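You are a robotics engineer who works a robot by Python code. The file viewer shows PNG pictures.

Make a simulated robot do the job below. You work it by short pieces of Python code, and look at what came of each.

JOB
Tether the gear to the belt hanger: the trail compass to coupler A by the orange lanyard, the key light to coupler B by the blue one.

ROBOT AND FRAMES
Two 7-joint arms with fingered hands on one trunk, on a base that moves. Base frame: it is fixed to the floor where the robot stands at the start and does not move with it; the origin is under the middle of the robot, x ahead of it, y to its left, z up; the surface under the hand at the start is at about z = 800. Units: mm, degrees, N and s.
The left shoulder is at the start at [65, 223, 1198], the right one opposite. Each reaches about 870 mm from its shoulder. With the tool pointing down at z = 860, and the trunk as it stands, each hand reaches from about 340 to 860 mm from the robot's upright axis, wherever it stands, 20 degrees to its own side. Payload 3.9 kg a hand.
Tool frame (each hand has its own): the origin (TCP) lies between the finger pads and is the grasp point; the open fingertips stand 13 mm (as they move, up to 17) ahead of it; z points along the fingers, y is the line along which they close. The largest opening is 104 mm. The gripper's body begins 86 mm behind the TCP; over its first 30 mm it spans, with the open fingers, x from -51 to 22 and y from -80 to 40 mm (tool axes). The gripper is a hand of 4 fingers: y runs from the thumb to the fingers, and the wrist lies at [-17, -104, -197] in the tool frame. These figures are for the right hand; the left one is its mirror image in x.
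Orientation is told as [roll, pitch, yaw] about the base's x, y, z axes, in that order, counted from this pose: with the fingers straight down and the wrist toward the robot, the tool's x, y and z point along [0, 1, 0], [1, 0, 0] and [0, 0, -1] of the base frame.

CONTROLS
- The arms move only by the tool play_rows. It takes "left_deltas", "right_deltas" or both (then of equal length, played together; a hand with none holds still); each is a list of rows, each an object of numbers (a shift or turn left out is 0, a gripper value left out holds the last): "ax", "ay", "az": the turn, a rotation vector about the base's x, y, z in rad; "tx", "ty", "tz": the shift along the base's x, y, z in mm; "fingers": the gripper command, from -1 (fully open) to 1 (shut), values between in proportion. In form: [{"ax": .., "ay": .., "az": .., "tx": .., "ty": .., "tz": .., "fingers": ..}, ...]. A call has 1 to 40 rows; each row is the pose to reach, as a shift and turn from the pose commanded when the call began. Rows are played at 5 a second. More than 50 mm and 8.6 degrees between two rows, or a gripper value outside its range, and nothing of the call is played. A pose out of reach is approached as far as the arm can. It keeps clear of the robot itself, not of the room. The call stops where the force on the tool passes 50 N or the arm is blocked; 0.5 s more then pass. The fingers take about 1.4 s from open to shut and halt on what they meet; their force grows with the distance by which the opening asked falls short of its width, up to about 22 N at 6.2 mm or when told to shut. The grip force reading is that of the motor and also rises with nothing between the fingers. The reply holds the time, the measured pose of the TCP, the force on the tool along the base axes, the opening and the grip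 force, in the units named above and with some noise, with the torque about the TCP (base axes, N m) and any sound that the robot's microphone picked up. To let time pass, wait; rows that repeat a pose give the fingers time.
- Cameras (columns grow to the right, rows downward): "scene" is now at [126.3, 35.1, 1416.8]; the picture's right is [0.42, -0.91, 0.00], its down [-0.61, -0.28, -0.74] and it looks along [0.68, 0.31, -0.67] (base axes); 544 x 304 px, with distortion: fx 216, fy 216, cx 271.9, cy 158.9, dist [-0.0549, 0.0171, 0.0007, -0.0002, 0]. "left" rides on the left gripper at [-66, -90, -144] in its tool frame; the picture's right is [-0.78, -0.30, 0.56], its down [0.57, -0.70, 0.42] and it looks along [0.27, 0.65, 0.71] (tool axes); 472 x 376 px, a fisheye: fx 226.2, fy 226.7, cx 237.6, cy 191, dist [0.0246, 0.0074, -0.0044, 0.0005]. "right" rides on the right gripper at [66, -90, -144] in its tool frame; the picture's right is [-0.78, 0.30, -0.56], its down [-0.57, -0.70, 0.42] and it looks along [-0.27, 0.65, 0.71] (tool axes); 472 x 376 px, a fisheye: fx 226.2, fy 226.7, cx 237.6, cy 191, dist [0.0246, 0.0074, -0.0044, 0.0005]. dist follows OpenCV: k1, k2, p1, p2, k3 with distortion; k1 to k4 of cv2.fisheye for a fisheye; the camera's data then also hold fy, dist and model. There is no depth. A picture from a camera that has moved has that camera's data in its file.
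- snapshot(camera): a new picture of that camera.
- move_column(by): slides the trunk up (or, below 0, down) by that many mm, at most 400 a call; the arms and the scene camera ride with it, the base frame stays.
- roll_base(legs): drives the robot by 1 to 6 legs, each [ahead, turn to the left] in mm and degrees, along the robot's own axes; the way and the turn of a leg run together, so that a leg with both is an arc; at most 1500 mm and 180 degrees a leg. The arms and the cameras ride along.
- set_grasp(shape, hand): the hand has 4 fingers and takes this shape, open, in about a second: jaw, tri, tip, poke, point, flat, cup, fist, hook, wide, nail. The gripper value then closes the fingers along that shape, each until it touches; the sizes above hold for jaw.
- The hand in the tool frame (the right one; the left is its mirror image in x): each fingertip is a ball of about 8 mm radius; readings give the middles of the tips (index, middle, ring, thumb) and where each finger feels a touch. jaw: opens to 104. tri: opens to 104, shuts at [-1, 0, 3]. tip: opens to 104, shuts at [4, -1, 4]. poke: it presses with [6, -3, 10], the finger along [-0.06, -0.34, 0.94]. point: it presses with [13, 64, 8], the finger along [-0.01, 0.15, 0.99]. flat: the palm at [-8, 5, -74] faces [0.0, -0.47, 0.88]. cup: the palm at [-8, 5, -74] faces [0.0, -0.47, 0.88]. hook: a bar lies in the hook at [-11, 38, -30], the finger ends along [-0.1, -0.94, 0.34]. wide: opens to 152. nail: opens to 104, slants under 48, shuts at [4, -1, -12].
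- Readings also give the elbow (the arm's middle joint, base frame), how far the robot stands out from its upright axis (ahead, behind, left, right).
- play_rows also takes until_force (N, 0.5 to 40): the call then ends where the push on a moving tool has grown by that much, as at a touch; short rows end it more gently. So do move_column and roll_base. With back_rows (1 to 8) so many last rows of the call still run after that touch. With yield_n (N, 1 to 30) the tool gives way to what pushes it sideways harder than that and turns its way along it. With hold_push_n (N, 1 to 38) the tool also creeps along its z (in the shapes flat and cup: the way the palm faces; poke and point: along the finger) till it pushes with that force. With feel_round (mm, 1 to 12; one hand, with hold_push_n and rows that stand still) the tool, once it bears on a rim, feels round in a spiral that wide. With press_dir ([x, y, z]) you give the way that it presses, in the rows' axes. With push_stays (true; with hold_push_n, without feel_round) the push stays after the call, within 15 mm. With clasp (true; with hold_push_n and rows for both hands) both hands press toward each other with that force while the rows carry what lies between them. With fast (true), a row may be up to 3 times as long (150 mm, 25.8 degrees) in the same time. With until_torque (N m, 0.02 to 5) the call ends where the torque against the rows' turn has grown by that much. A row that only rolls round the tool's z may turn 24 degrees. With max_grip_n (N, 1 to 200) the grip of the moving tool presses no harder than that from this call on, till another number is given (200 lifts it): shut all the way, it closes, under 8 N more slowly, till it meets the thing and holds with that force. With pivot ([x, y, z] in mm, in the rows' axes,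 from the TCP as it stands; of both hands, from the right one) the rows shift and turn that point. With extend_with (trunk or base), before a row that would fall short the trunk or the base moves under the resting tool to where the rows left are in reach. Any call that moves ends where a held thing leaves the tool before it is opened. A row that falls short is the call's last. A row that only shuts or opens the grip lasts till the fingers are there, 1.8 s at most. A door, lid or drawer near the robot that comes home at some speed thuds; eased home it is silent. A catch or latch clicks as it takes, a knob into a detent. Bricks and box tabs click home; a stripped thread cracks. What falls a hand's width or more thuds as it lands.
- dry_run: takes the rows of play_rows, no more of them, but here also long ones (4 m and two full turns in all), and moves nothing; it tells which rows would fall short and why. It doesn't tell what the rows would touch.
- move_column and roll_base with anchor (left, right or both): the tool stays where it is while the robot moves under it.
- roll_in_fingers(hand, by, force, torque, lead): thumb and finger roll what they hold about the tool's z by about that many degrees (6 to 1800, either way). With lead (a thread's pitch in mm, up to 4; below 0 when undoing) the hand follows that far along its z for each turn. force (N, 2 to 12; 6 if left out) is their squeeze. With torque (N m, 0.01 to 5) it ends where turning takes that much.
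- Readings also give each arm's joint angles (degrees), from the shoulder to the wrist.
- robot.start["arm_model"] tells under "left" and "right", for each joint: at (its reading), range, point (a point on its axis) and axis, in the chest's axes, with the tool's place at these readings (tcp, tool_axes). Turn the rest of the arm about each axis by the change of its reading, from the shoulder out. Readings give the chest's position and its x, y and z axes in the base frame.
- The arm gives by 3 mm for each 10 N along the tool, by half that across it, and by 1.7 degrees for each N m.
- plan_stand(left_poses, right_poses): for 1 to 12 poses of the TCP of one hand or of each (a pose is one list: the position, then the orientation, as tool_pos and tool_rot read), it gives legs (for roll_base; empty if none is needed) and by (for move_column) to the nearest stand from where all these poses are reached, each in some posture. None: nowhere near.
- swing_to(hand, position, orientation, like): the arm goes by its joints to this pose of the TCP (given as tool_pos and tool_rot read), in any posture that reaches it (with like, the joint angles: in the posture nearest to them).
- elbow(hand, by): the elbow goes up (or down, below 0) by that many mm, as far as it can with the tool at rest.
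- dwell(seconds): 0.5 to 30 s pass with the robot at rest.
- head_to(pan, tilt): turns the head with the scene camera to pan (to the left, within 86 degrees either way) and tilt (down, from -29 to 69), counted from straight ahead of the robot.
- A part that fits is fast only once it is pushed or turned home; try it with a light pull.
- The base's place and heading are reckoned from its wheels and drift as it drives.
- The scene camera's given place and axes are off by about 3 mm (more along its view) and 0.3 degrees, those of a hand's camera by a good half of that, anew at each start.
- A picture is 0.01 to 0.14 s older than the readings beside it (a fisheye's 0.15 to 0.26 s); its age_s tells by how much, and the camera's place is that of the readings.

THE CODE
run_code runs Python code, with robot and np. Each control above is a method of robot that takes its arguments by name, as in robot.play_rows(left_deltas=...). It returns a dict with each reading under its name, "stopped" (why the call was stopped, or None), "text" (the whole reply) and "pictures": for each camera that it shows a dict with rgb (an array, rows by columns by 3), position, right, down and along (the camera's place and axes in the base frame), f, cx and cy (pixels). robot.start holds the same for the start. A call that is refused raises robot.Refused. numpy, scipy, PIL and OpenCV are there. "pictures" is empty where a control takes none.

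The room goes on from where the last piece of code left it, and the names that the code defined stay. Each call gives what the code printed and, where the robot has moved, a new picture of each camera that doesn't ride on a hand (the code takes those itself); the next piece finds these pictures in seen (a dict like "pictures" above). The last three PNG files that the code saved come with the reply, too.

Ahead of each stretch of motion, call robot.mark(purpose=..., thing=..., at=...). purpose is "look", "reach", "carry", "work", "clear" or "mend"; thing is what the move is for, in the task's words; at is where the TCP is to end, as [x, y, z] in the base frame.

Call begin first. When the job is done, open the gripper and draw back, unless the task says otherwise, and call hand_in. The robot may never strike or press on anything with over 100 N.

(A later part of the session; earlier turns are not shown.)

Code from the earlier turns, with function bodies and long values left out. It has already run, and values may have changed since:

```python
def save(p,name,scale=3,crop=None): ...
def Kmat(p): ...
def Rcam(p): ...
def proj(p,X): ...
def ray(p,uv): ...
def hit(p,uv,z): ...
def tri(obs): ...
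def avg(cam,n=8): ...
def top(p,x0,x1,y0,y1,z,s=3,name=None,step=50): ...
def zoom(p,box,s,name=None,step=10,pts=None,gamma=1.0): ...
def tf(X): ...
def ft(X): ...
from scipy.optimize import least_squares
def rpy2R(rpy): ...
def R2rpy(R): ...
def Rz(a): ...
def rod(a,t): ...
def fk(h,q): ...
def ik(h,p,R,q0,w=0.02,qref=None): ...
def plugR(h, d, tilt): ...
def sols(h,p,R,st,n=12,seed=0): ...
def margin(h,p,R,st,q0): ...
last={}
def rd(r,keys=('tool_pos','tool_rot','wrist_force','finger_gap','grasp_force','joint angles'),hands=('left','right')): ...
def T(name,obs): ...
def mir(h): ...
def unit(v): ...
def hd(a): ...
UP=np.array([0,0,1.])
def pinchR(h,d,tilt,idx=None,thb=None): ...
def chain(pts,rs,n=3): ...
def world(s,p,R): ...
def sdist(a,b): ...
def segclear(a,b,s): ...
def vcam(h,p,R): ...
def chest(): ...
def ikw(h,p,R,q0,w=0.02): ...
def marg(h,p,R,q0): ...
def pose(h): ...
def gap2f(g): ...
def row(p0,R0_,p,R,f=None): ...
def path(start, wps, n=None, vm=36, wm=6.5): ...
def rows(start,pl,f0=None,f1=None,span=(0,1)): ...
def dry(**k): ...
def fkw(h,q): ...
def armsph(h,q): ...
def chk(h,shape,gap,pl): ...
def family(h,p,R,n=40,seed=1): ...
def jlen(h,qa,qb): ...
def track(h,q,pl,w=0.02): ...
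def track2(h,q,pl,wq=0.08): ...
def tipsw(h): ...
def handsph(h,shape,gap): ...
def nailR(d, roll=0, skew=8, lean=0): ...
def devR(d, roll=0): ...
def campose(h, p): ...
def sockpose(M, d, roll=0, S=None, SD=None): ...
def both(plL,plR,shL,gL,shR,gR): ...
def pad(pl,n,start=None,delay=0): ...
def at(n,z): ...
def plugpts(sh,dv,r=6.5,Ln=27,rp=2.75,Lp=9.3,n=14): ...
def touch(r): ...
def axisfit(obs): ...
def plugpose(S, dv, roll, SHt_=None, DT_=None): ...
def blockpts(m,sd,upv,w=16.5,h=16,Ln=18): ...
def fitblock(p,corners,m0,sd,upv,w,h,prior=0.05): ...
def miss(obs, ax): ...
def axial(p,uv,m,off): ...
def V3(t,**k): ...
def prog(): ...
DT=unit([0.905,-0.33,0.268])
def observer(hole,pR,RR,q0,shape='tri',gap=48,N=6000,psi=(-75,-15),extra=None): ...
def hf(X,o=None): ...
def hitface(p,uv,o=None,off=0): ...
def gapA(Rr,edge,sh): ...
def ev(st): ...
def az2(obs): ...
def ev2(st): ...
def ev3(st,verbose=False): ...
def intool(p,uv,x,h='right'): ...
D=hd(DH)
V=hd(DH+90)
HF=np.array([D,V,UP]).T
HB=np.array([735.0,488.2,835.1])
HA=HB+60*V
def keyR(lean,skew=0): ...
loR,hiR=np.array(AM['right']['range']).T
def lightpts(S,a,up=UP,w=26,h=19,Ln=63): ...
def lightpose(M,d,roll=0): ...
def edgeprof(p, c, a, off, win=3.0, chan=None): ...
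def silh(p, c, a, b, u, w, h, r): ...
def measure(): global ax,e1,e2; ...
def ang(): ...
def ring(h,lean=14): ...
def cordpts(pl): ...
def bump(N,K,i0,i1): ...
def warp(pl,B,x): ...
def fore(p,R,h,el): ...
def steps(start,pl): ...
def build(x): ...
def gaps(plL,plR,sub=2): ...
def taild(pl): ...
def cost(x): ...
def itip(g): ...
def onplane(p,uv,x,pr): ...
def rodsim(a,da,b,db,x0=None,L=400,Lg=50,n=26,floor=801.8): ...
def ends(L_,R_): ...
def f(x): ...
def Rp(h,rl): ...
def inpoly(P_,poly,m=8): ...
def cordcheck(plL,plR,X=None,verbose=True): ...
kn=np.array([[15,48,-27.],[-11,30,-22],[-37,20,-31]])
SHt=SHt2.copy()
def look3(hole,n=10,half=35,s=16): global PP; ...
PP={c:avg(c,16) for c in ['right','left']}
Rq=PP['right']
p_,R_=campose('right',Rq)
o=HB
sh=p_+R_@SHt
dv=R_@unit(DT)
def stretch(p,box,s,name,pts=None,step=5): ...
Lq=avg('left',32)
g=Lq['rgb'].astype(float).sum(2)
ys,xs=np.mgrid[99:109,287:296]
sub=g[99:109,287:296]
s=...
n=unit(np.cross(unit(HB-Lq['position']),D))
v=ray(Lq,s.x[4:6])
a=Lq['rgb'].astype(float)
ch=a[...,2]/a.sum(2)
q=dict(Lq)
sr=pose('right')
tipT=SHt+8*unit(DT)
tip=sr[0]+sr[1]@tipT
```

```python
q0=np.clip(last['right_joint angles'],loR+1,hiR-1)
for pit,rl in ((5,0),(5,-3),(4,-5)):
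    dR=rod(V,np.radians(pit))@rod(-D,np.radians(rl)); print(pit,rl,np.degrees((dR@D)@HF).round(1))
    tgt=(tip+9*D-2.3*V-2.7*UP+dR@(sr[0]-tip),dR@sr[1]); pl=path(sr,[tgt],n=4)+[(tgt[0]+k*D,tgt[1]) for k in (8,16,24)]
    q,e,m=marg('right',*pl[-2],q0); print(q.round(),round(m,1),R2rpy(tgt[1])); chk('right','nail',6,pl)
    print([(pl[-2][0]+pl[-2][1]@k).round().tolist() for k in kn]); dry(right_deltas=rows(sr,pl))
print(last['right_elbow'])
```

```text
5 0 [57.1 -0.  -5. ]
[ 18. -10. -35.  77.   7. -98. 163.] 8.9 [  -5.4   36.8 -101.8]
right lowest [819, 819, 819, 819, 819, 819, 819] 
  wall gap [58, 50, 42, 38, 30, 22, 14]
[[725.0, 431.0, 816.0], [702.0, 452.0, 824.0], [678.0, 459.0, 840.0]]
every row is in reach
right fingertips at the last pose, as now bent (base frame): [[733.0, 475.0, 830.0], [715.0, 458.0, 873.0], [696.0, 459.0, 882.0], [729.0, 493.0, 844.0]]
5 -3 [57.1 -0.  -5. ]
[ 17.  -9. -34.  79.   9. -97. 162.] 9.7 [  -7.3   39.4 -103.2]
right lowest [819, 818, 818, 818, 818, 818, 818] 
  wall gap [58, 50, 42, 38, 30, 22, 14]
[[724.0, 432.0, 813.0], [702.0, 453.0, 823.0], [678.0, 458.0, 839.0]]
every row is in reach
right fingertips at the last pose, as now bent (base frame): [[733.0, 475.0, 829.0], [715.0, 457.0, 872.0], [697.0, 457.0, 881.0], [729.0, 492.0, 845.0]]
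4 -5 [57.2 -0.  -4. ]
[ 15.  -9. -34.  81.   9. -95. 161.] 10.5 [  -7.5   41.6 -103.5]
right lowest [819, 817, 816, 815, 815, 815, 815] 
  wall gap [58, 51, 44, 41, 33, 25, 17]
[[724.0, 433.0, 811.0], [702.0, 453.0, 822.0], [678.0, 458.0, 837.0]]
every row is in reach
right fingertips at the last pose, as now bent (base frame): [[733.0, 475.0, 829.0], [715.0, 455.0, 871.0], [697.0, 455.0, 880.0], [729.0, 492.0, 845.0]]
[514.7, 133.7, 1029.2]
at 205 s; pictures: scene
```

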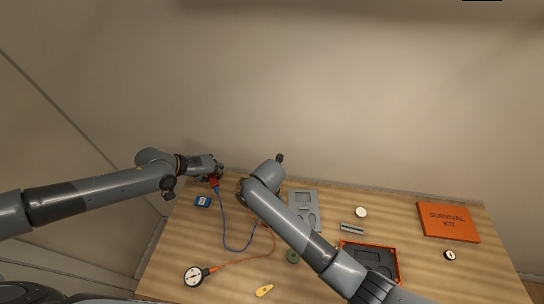

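```python
dR=rod(V,np.radians(5)); tgt=(tip+9*D-2.3*V-2.7*UP+dR@(sr[0]-tip),dR@sr[1]); pl=path(sr,[tgt],n=4)
robot.mark(purpose='work',thing='blue lanyard plug into coupler B',at=(tgt[0]+14*D).round().tolist())
r=robot.play_rows(right_deltas=rows(sr,pl)); rd(r,hands=('right',)); touch(r)
def measB(nn=20):
    global PP,Rq,Lq,sh,dv
    PP={c:avg(c,nn) for c in ['right','left']}; Rq=PP['right']; Lq=PP['left']; p_,R_=campose('right',Rq); sh=p_+R_@SHt; dv=R_@unit(DT)
    print('model shoulder',hf(sh,HB).round(2).tolist(),'tip',hf(sh+7*dv,HB).round(2).tolist(),'dir',np.degrees(dv@HF).round(1))
    for p,nm in ((Rq,'R'),(Lq,'L')):
        m=[(edgeprof(p,HA-k*D,D,-6.3,3.5)[0]+edgeprof(p,HA-k*D,D,6.3,3.5)[0])/2 for k in (9,12,15)]; print(nm,'A mid',np.round(m,2).tolist(),(edgeprof(p,HA,D,6)[2]@HF).round(2).tolist())
    print('R plug',[round((edgeprof(Rq,sh-k*dv,dv,-6.3)[0]+edgeprof(Rq,sh-k*dv,dv,6.3)[0])/2,2) for k in (3,5,7,9)],(edgeprof(Rq,sh,dv,6)[2]@HF).round(2).tolist())
    print('L lower edge',[round(edgeprof(Lq,sh-k*dv,dv,-6.3,4)[0],2) for k in (1,2,4,6,8,10,12,14,16,18)],(edgeprof(Lq,sh,dv,6)[2]@HF).round(2).tolist())
    pts=np.r_[plugpts(sh,dv),[HB]]
    zoom(Rq,(175,200,255,260),14,'a.png',step=5,gamma=0.6,pts=pts); stretch(Lq,(275,85,320,118),24,'b.png',pts=pts)
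measB()
```

```text
stopped: None t 206.5
  right {'tool_pos': [703.6, 483.0, 826.5], 'tool_rot': [-5.7, 36.8, -102.0], 'wrist_force': [-0.4, 0.1, -0.2], 'finger_gap': 6.4, 'grasp_force': 5.7, 'joint angles': [19.5, -1.7, -43.6, 83.7, 16.9, -98.4, 171.4]}
  > right joints allow a turn about the tool's z of: [0.0, -160.0]
['left_touch: [[-8.0, 12.2, 4.1], [10.3, 13.4, 4.3], -, [2.1, -14.9, 2.9]]', 'right_touch: [[6.2, 4.4, -11.0], -, -, [2.0, -7.7, -12.0]]']
model shoulder [-12.93, -0.26, -1.12] tip [-5.96, -0.34, -1.72] dir [57.1 -0.7 -4.9]
R A mid [-0.75, -0.65, -0.6] [-0.0, -0.83, -0.55]
L A mid [0.4, 0.55, 0.45] [0.0, -0.7, 0.71]
R plug [np.float64(0.7), np.float64(0.48), np.float64(1.0), np.float64(0.83)] [-0.03, -0.97, -0.25]
L lower edge [np.float64(-5.2), np.float64(-5.65), np.float64(-6.15), np.float64(-6.15), np.float64(-6.15), np.float64(-6.35), np.float64(-6.65), np.float64(-6.85), np.float64(-6.95), np.float64(-7.3)] [0.06, -0.56, 0.83]
at 206 s; pictures: scene, a.png, b.png
```

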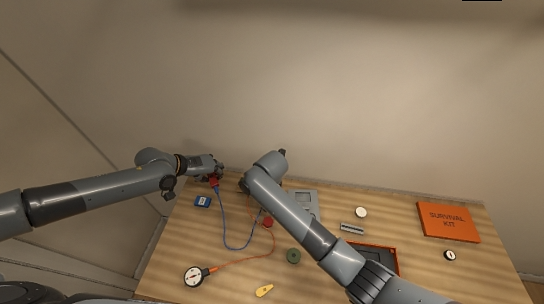

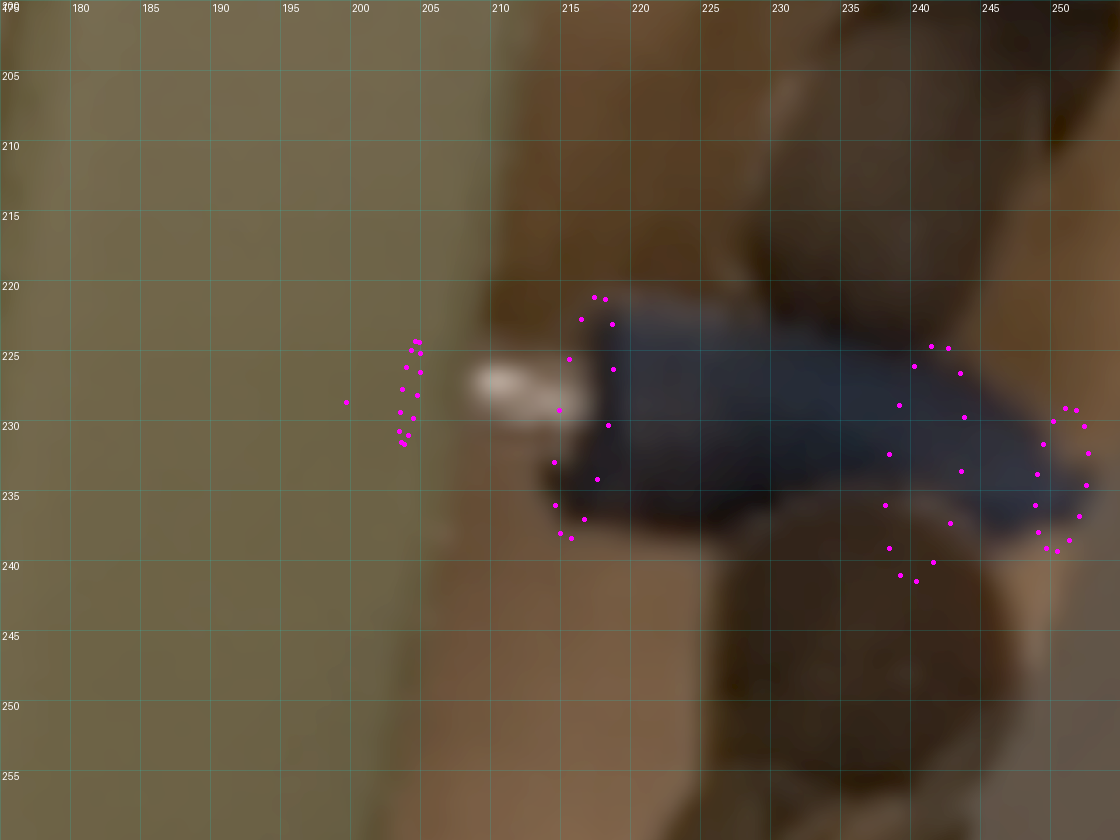

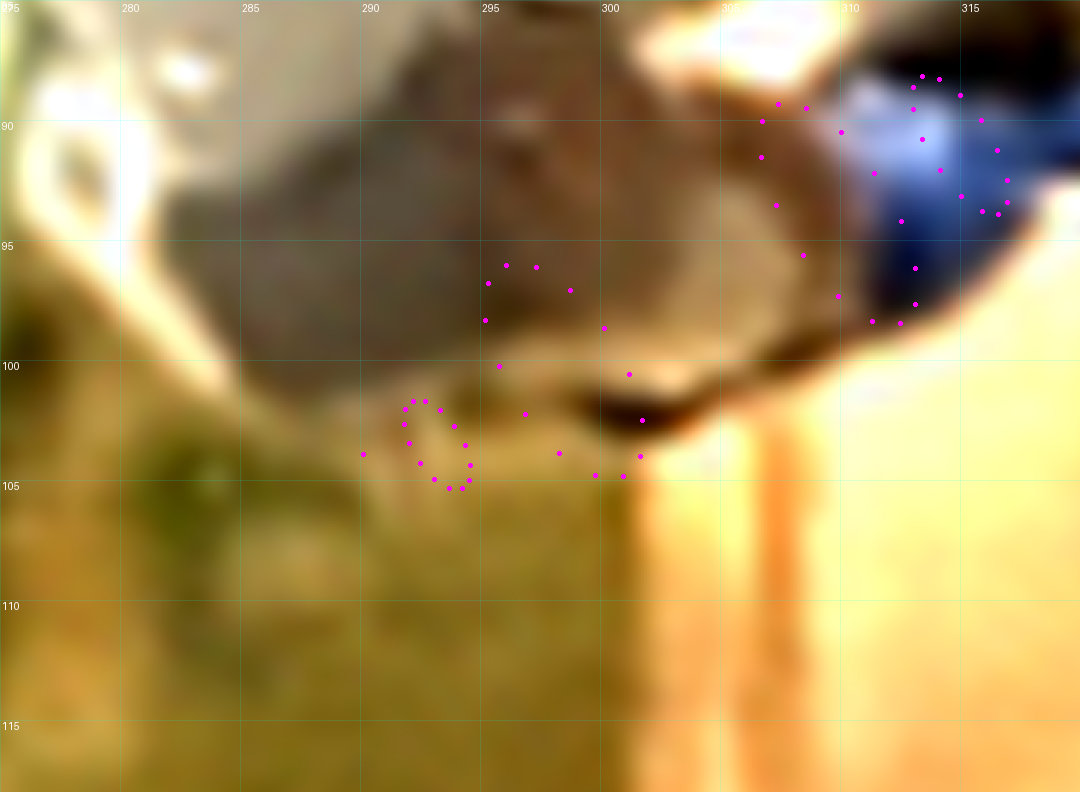

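```python
print(hf(Rq['position'],HB))
def endV(p):
    out=[]
    for dd in (6,10,14):
        r_=[]
        for vv,zz,w in ((-34,-30,2.5),(93,30,4)):
            c=HB+dd*D+vv*V+zz*UP; o,u,n=edgeprof(p,c,D,0,w); r_.append((round(vv+o/(n@V),2),u.round(1).tolist()))
        out.append(r_)
    return out
for x in endV(Rq): print(x)
zoom(Rq,(165,160,235,205),16,'a.png',step=5,gamma=0.7,pts=[HB+dd*D-34*V+zz*UP for dd in (0,10,22) for zz in (-30,0,31)])
zoom(Rq,(150,270,250,370),11,'b.png',step=5,gamma=0.7,pts=np.r_[plugpts(HA,D),[HB+dd*D+94*V+31*UP for dd in (0,10,22)]])
```

```text
[ 34.  -42.5 154.4]
[(np.float64(-33.3), [193.3, 178.2]), (np.float64(96.03), [183.1, 358.7])]
[(np.float64(-33.0), [188.5, 177.8]), (np.float64(95.96), [177.7, 358.7])]
[(np.float64(-33.25), [183.8, 176.7]), (np.float64(95.81), [172.3, 358.6])]
at 206 s; pictures: a.png, b.png
```

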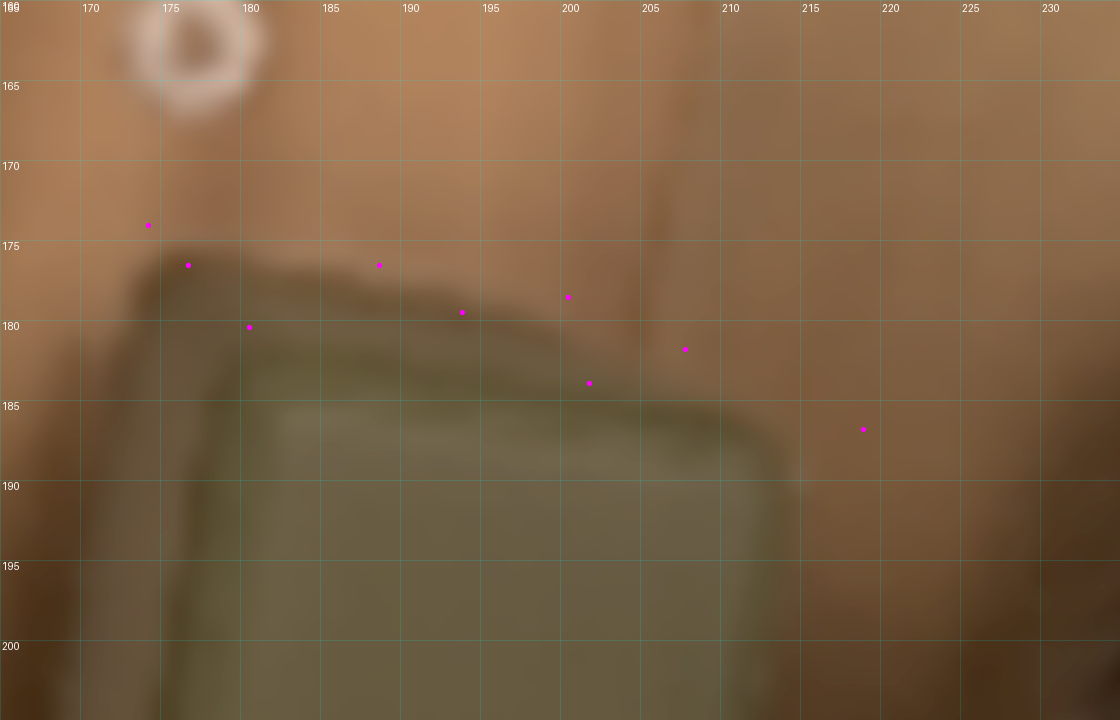

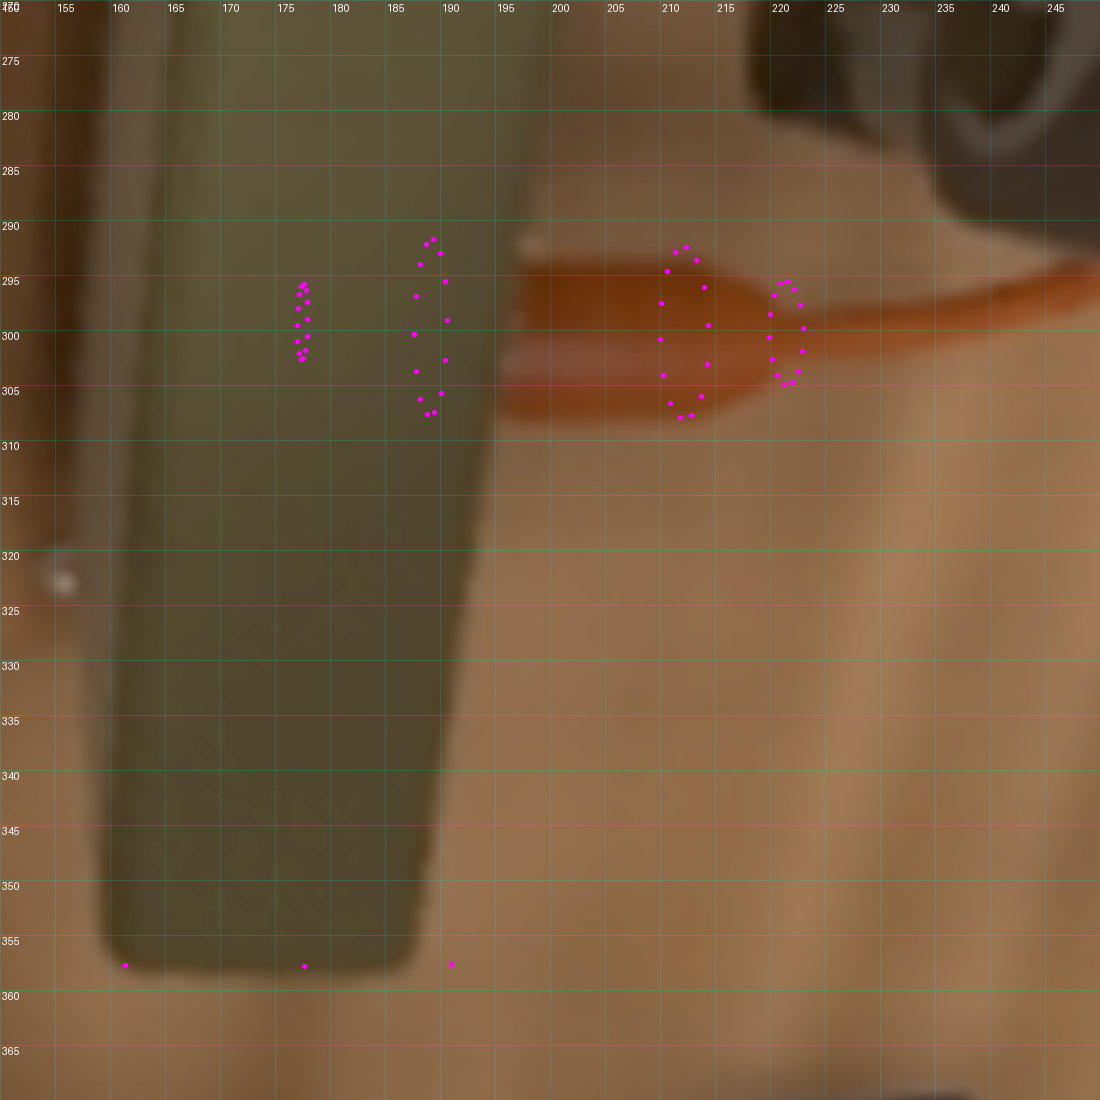

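```python
ax=D; e1=V; e2=UP; pr0=pose('right')[0]; plft0=pose('left')[0]; Rl0=pose('left')[1]; Rr0=pose('right')[1]
c=1.6*V+1.3*UP
r=robot.play_rows(right_deltas=[V3(k*D+c) for k in (1,3,5,7,9,11,13)],until_force=4); rd(r,hands=('right',)); touch(r); prog()
measB(12); print([x[0][0] for x in endV(Rq)],[x[1][0] for x in endV(Rq)])
print('face',hf(hit(Rq,(0,0),865),HB) if False else '')
```

```text
stopped: stopped in row 6 (right hand): the force on the tool changed by as much as was asked; the commanded pose now lies on the row's line, as far along as the tool got t 208.2
  right {'tool_pos': [710.5, 487.1, 827.1], 'tool_rot': [-5.7, 36.8, -101.9], 'wrist_force': [0.5, -1.2, 0.0], 'finger_gap': 6.5, 'grasp_force': 10.2, 'joint angles': [21.6, -1.1, -44.0, 82.4, 18.8, -97.9, 172.0]}
  > right joints allow a turn about the tool's z of: [0.0, -160.0]
  > stopped in row 6 (right hand): the force on the tool changed by as much as was asked; the commanded pose now lies on the row's line, as far along as the tool got
['left_touch: [[-8.1, 11.5, 4.1], [11.6, 12.9, 4.1], -, [1.8, -15.5, 2.8]]', 'right_touch: [[6.4, 3.6, -11.0], -, -, [1.9, -7.8, -11.7]]']
advance R 7.8 L 0.0 lat 1.8 0.6 force [np.float64(0.1), np.float64(-1.3), np.float64(0.0)]
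model shoulder [-6.26, 0.84, -0.7] tip [0.72, 0.75, -1.29] dir [57.1 -0.7 -4.8]
R A mid [1.45, 0.58, 0.75] [-0.0, -0.84, -0.55]
L A mid [0.4, 0.63, 0.5] [-0.0, -0.7, 0.71]
R plug [np.float64(0.18), np.float64(-0.05), np.float64(0.03), np.float64(0.8)] [-0.03, -0.97, -0.25]
L lower edge [np.float64(-4.25), np.float64(-4.5), np.float64(-2.95), np.float64(-3.45), np.float64(-8.15), np.float64(-5.9), np.float64(-5.75), np.float64(-6.0), np.float64(-5.9), np.float64(-6.15)] [0.06, -0.56, 0.82]
[np.float64(-34.55), np.float64(-34.15), np.float64(-34.3)] [np.float64(93.88), np.float64(93.95), np.float64(93.81)]
face
at 208 s; pictures: scene, a.png, b.png
```

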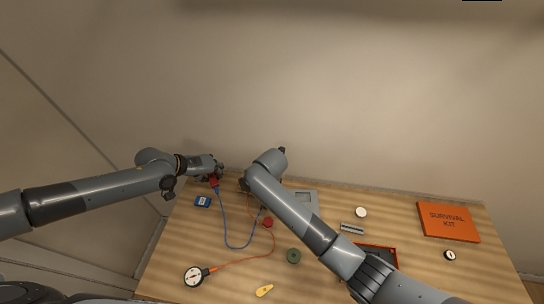

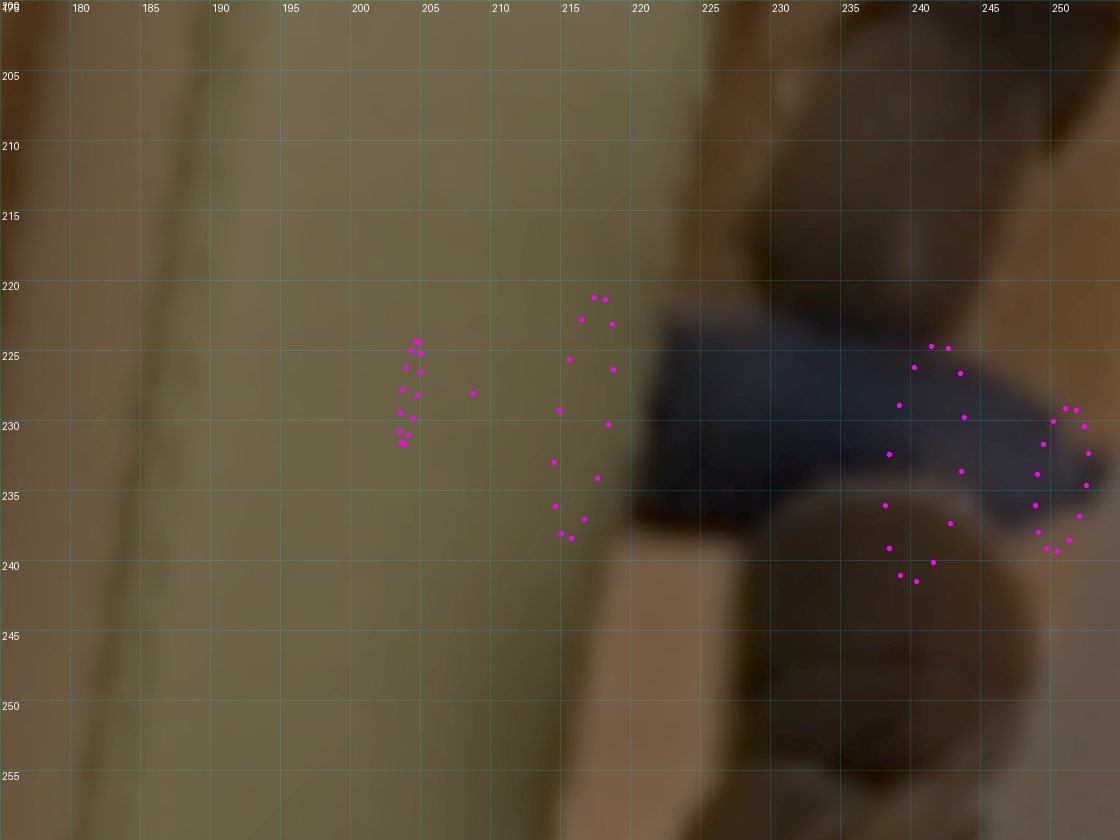

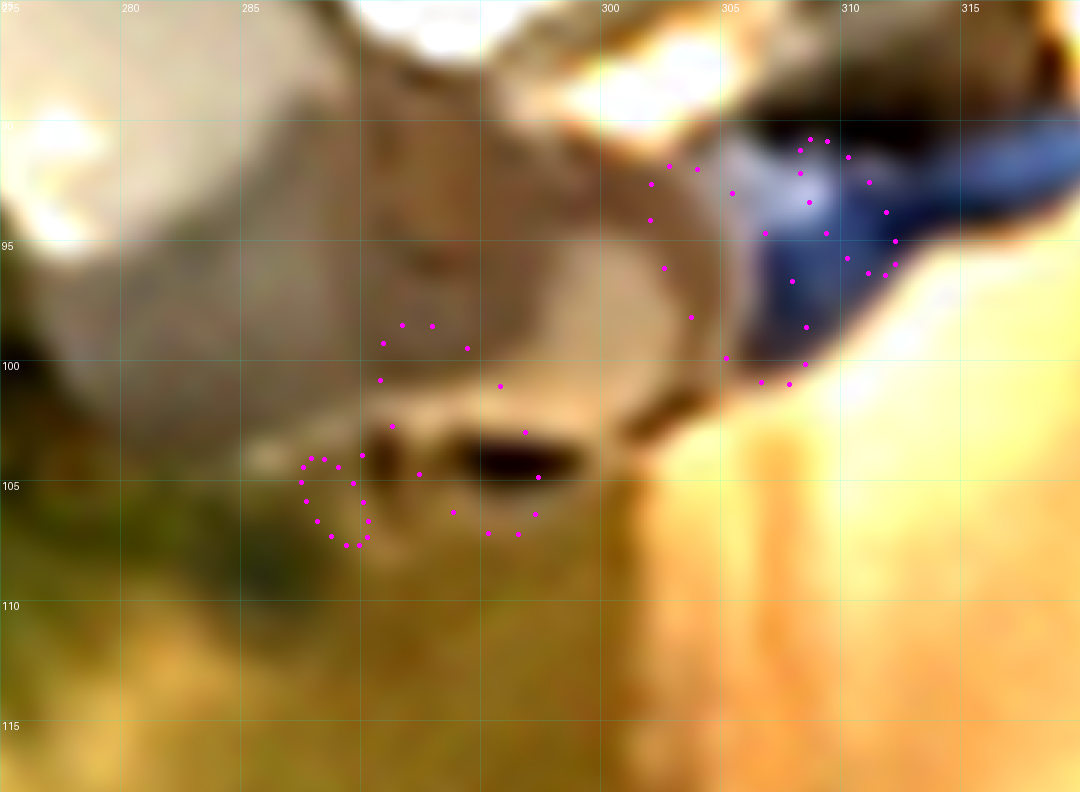

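```python
fs=[]
for vv in (-25,-18,12,20,30,40):
    c_=HB+vv*V+30.5*UP; o,u,n=edgeprof(Rq,c_,V,0,3); fs.append(round(o/(n@D),2))
print('face',fs)
print('orange tail',hf(hit(Rq,(0,0),835),HB) if False else '')
tl=[edgeprof(Rq,HA-27*D+x*V,V,0,3)[0] for x in (-3,3)]
print('shoulder',hf(sh,HB).round(2),'tail px',proj(Rq,sh-27*dv))
r=robot.dwell(seconds=0.5) if False else None
zoom(Rq,(180,190,280,330),8,'a.png',step=10,gamma=0.6,pts=np.r_[plugpts(sh,dv),plugpts(HA,D)])
```

```text
face [np.float64(0.74), np.float64(0.58), np.float64(0.95), np.float64(0.84), np.float64(1.16), np.float64(1.16)]
orange tail 
shoulder [-6.3  0.8 -0.7] tail px [[250.8 234.3]]
at 208 s; pictures: a.png
```

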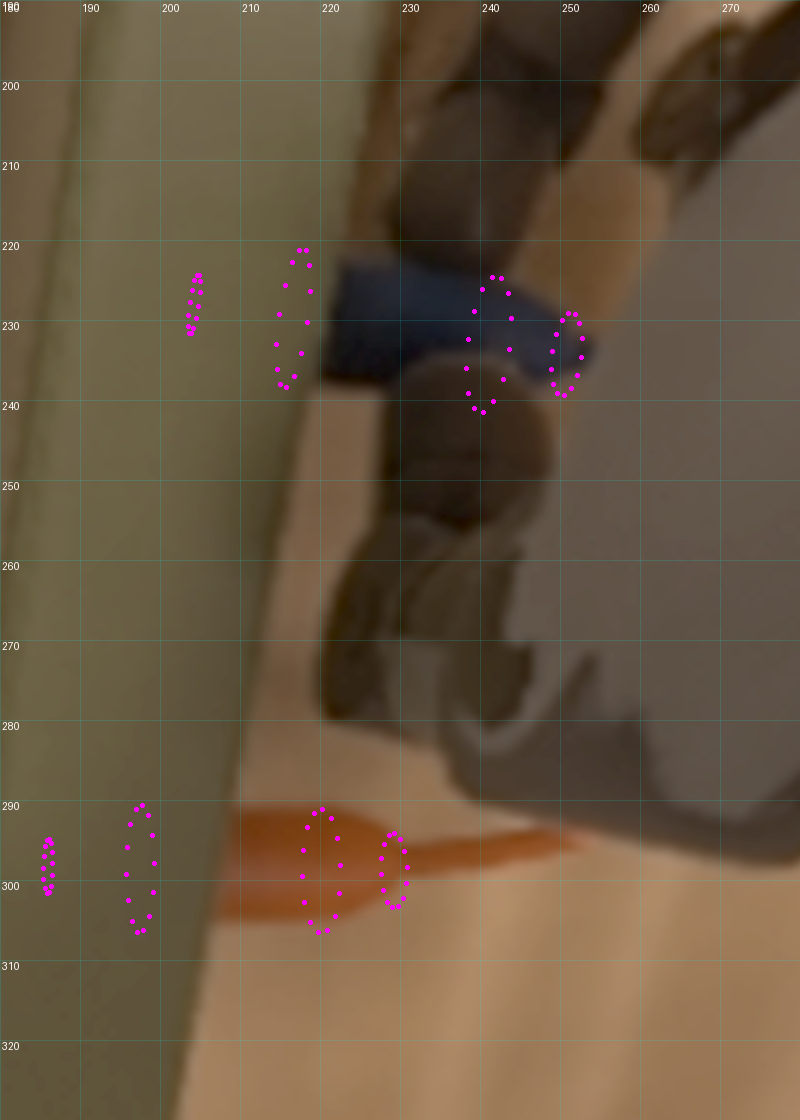

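```python
edge=[HB+vv*V+31.5*UP+0.6*D for vv in range(-30,95,5)]
zoom(Lq,(255,50,335,125),14,'a.png',step=5,gamma=0.55,pts=edge)
zoom(Rq,(200,225,275,305),14,'b.png',step=5,gamma=0.45,pts=edge)
for uvR,uvL in (((220,277),(279,101)),((219.5,270),(276.5,97)),((229,270),(284,98)),((237,245),(299,97))):
    X_,e=tri([(Rq,uvR),(Lq,uvL)]); print(hf(X_,HB).round(1),np.round(e,1).tolist())
print(hf(tipsw('right'),HB).round(1))
```

```text
[-6.1 24.  28. ] [[1.4, -0.7], [-0.6, 0.6]]
[-3.9 17.8 30.7] [[1.2, -0.6], [-0.5, 0.5]]
[-11.9  20.   25.9] [[0.9, -0.4], [-0.4, 0.4]]
[-21.    7.8   8.9] [[0.7, -0.3], [-0.2, 0.3]]
[[-22.6 -10.8  -4.2]
 [-44.  -20.1  40.2]
 [-61.5 -13.7  48.7]
 [-21.    7.5  10. ]]
at 208 s; pictures: a.png, b.png
```

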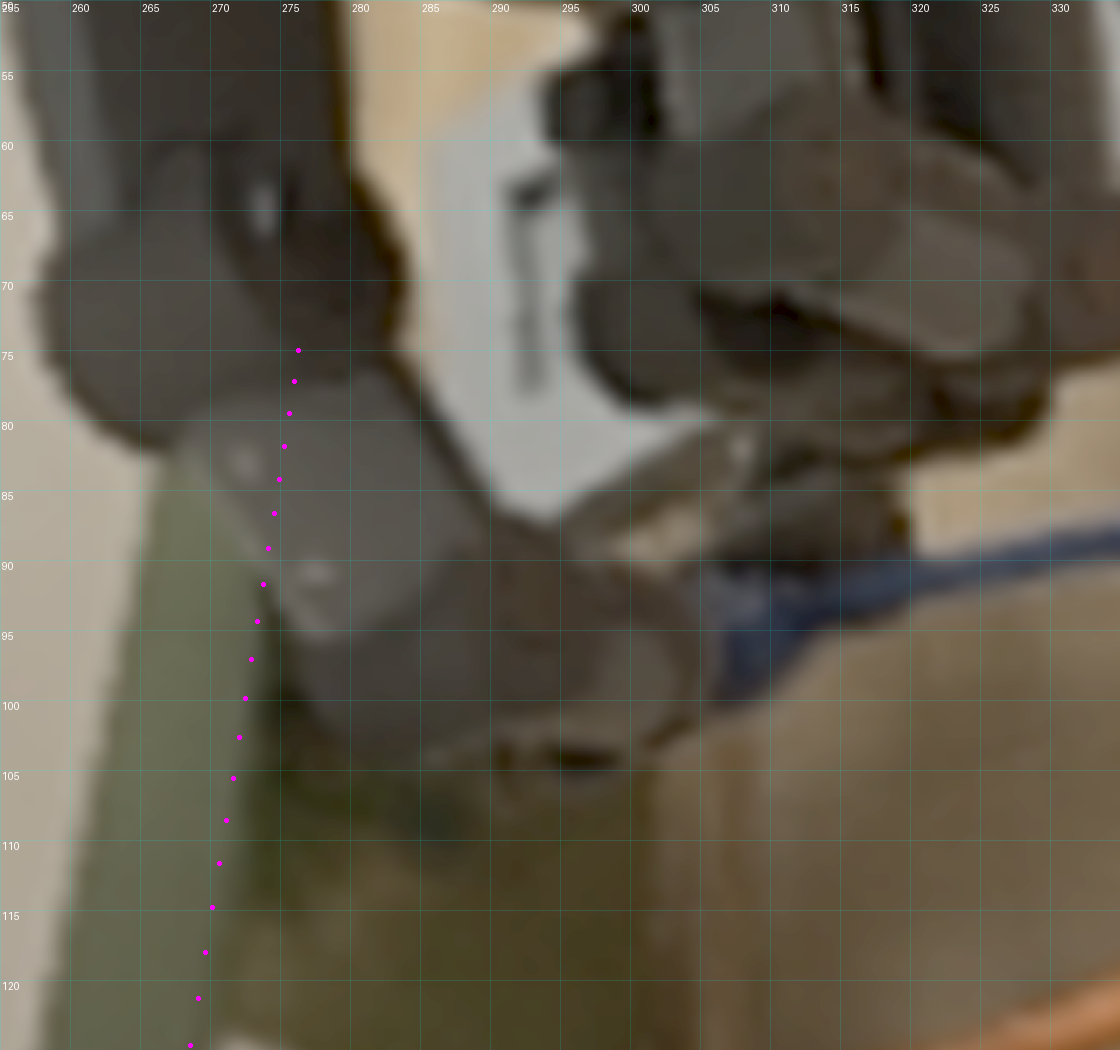

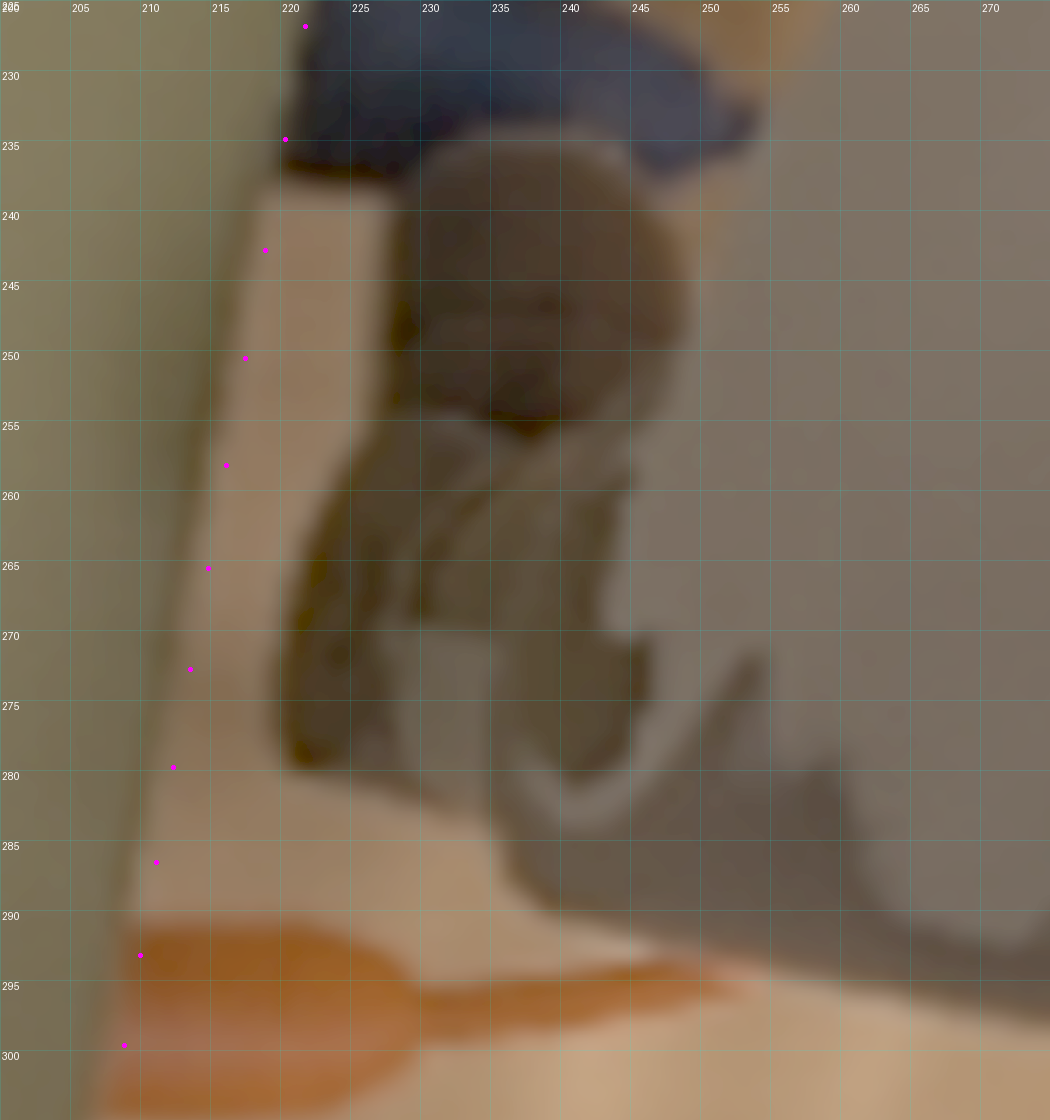

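```python
pr0=pose('right')[0]
r=robot.play_rows(right_deltas=[V3(k*D,fingers=1) for k in (0,2.5,5,7.5,9.5,11,11,11)],max_grip_n=20); rd(r,hands=('right',)); touch(r); prog(); print(r['right_moment'],r['right_fingertips'])
PP={c:avg(c,8) for c in ['right','left']}; Rq=PP['right']; Lq=PP['left']
zoom(Rq,(195,205,275,310),11,'a.png',step=5,gamma=0.5); zoom(Lq,(255,70,335,150),13,'b.png',step=5,gamma=0.55)
```

```text
stopped: None t 209.9
  right {'tool_pos': [716.0, 487.6, 825.6], 'tool_rot': [-5.8, 36.9, -101.9], 'wrist_force': [-8.3, -3.1, -0.1], 'finger_gap': 6.0, 'grasp_force': 20.0, 'joint angles': [22.7, -1.3, -43.2, 80.7, 19.4, -97.4, 171.4]}
  > right joints allow a turn about the tool's z of: [0.0, -160.0]
['left_mean force: [-0.17, -0.06, -0.71]', 'left_touch: [[-7.5, 12.4, 4.6], [10.9, 13.5, 3.9], -, [2.1, -16.0, 2.3]]', 'right_mean force: [-8.45, -3.19, -0.63]', 'right_touch: [[5.4, 3.4, -11.4], -, -, [0.6, -7.5, -11.9]]']
advance R 5.4 L -1.9 lat -1.2 -1.5 force [np.float64(-8.8), np.float64(-0.5), np.float64(-0.1)]
[0.04, -0.09, -0.1] [[8.1, 9.2, -12.5], [-10.5, -2.5, -57.6], [-29.7, -5.2, -64.3], [-1.9, -11.7, -14.4]]
at 210 s; pictures: scene, a.png, b.png
```

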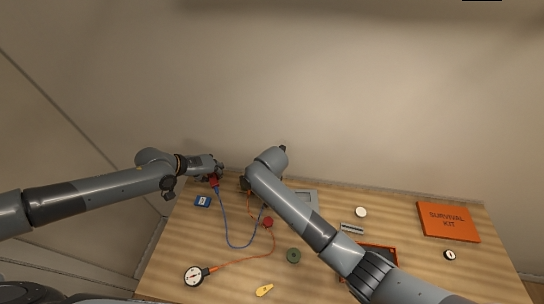

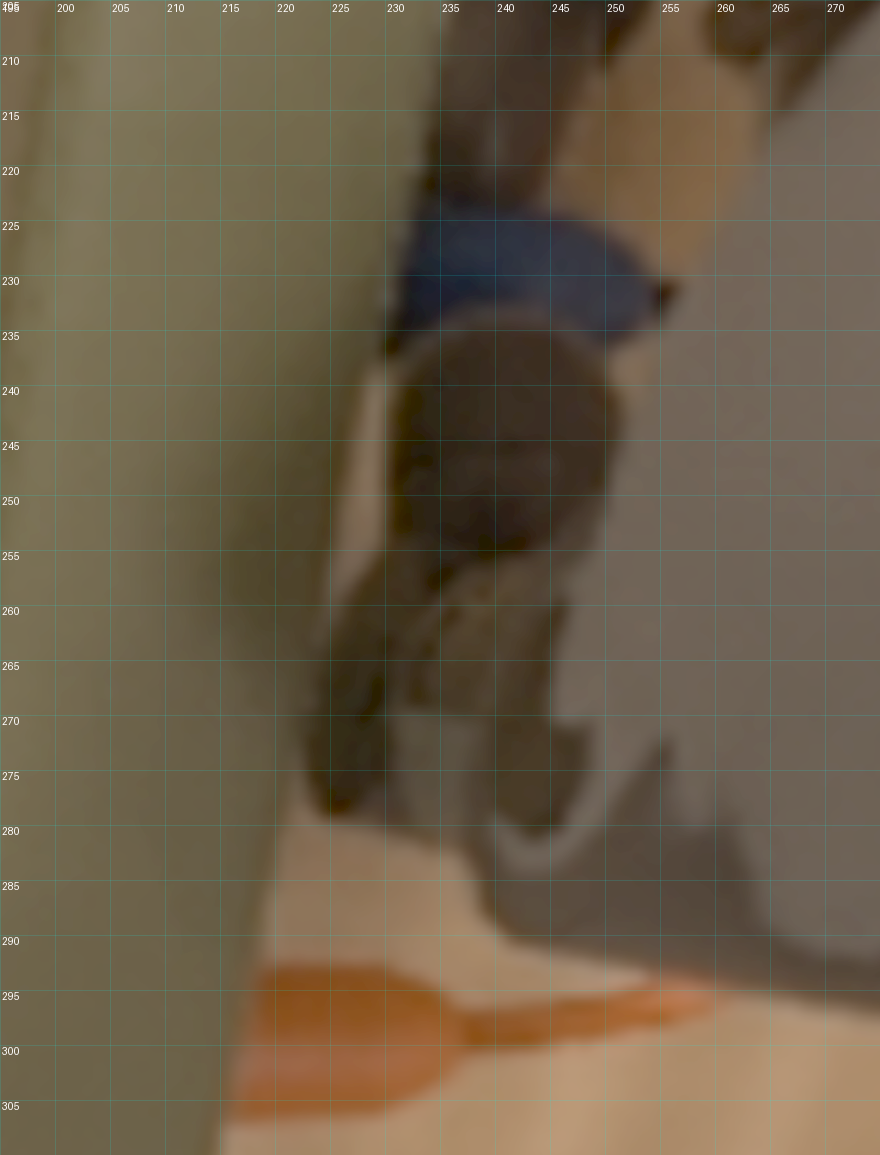

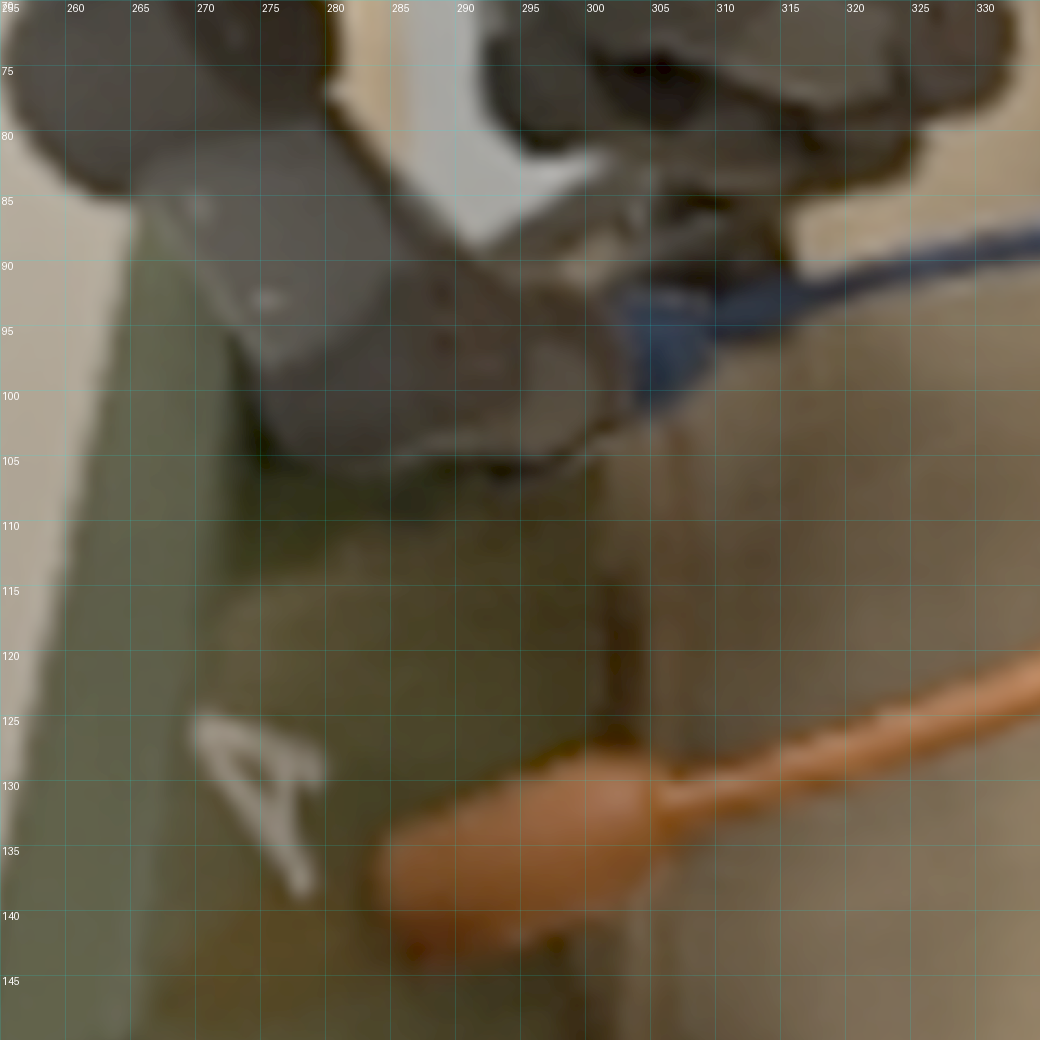

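```python
sr=pose('right'); pv=sr[0]+sr[1]@np.array([3,-2,-12.]); w_=0.6*UP-0.8*V
pl=[]
for s_,k in ((.25,1.2),(.55,3),(.8,4.8),(1,6),(1,7),(1,7),(1,7)):
    dR=rod(w_,np.radians(6*s_)); pl.append((pv+dR@(sr[0]-pv)+k*D+s_*(0.7*V+0.9*UP),dR@sr[1]))
print([(pl[-1][0]+pl[-1][1]@k).round().tolist() for k in kn]); rw=rows(sr,pl); rr=robot.dry_run(right_deltas=rw); print(rr['text'][:60])
if rr['text'].startswith('every row'):
    r=robot.play_rows(right_deltas=rw); rd(r,hands=('right',)); touch(r); prog(); print(r['right_moment'],r['right_fingertips'])
    PP={c:avg(c,8) for c in ['right','left']}; Rq=PP['right']; Lq=PP['left']
    zoom(Rq,(195,205,275,310),11,'a.png',step=5,gamma=0.5); zoom(Lq,(255,70,335,150),13,'b.png',step=5,gamma=0.55)
```

```text
[[733.0, 435.0, 817.0], [709.0, 454.0, 825.0], [683.0, 459.0, 838.0]]
every row is in reach
right fingertips at the last pose, as 
stopped: None t 211.5
  right {'tool_pos': [720.5, 489.4, 826.6], 'tool_rot': [-0.6, 38.5, -95.4], 'wrist_force': [-15.1, -8.6, -1.4], 'finger_gap': 6.0, 'grasp_force': 20.0, 'joint angles': [22.0, 0.4, -45.7, 82.2, 16.9, -94.5, 169.4]}
  > right joints allow a turn about the tool's z of: [10.0, -150.0]
  > heard: snap
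['left_mean force: [0.17, 0.01, -0.65]', 'left_touch: [[-8.2, 11.7, 4.3], [10.9, 12.8, 3.5], -, [2.2, -16.0, 2.2]]', 'right_mean force: [-15.59, -8.44, -1.25]', 'right_touch: [[6.9, 4.0, -11.3], -, -, [0.2, -5.8, -13.1]]']
advance R 10.2 L -3.6 lat -0.8 -0.5 force [np.float64(-17.0), np.float64(-3.7), np.float64(-1.4)]
[0.1, -0.11, -0.24] [[8.1, 9.2, -12.5], [-10.5, -2.5, -57.6], [-29.7, -5.2, -64.3], [-2.2, -10.5, -14.4]]
at 212 s; pictures: scene, a.png, b.png
```

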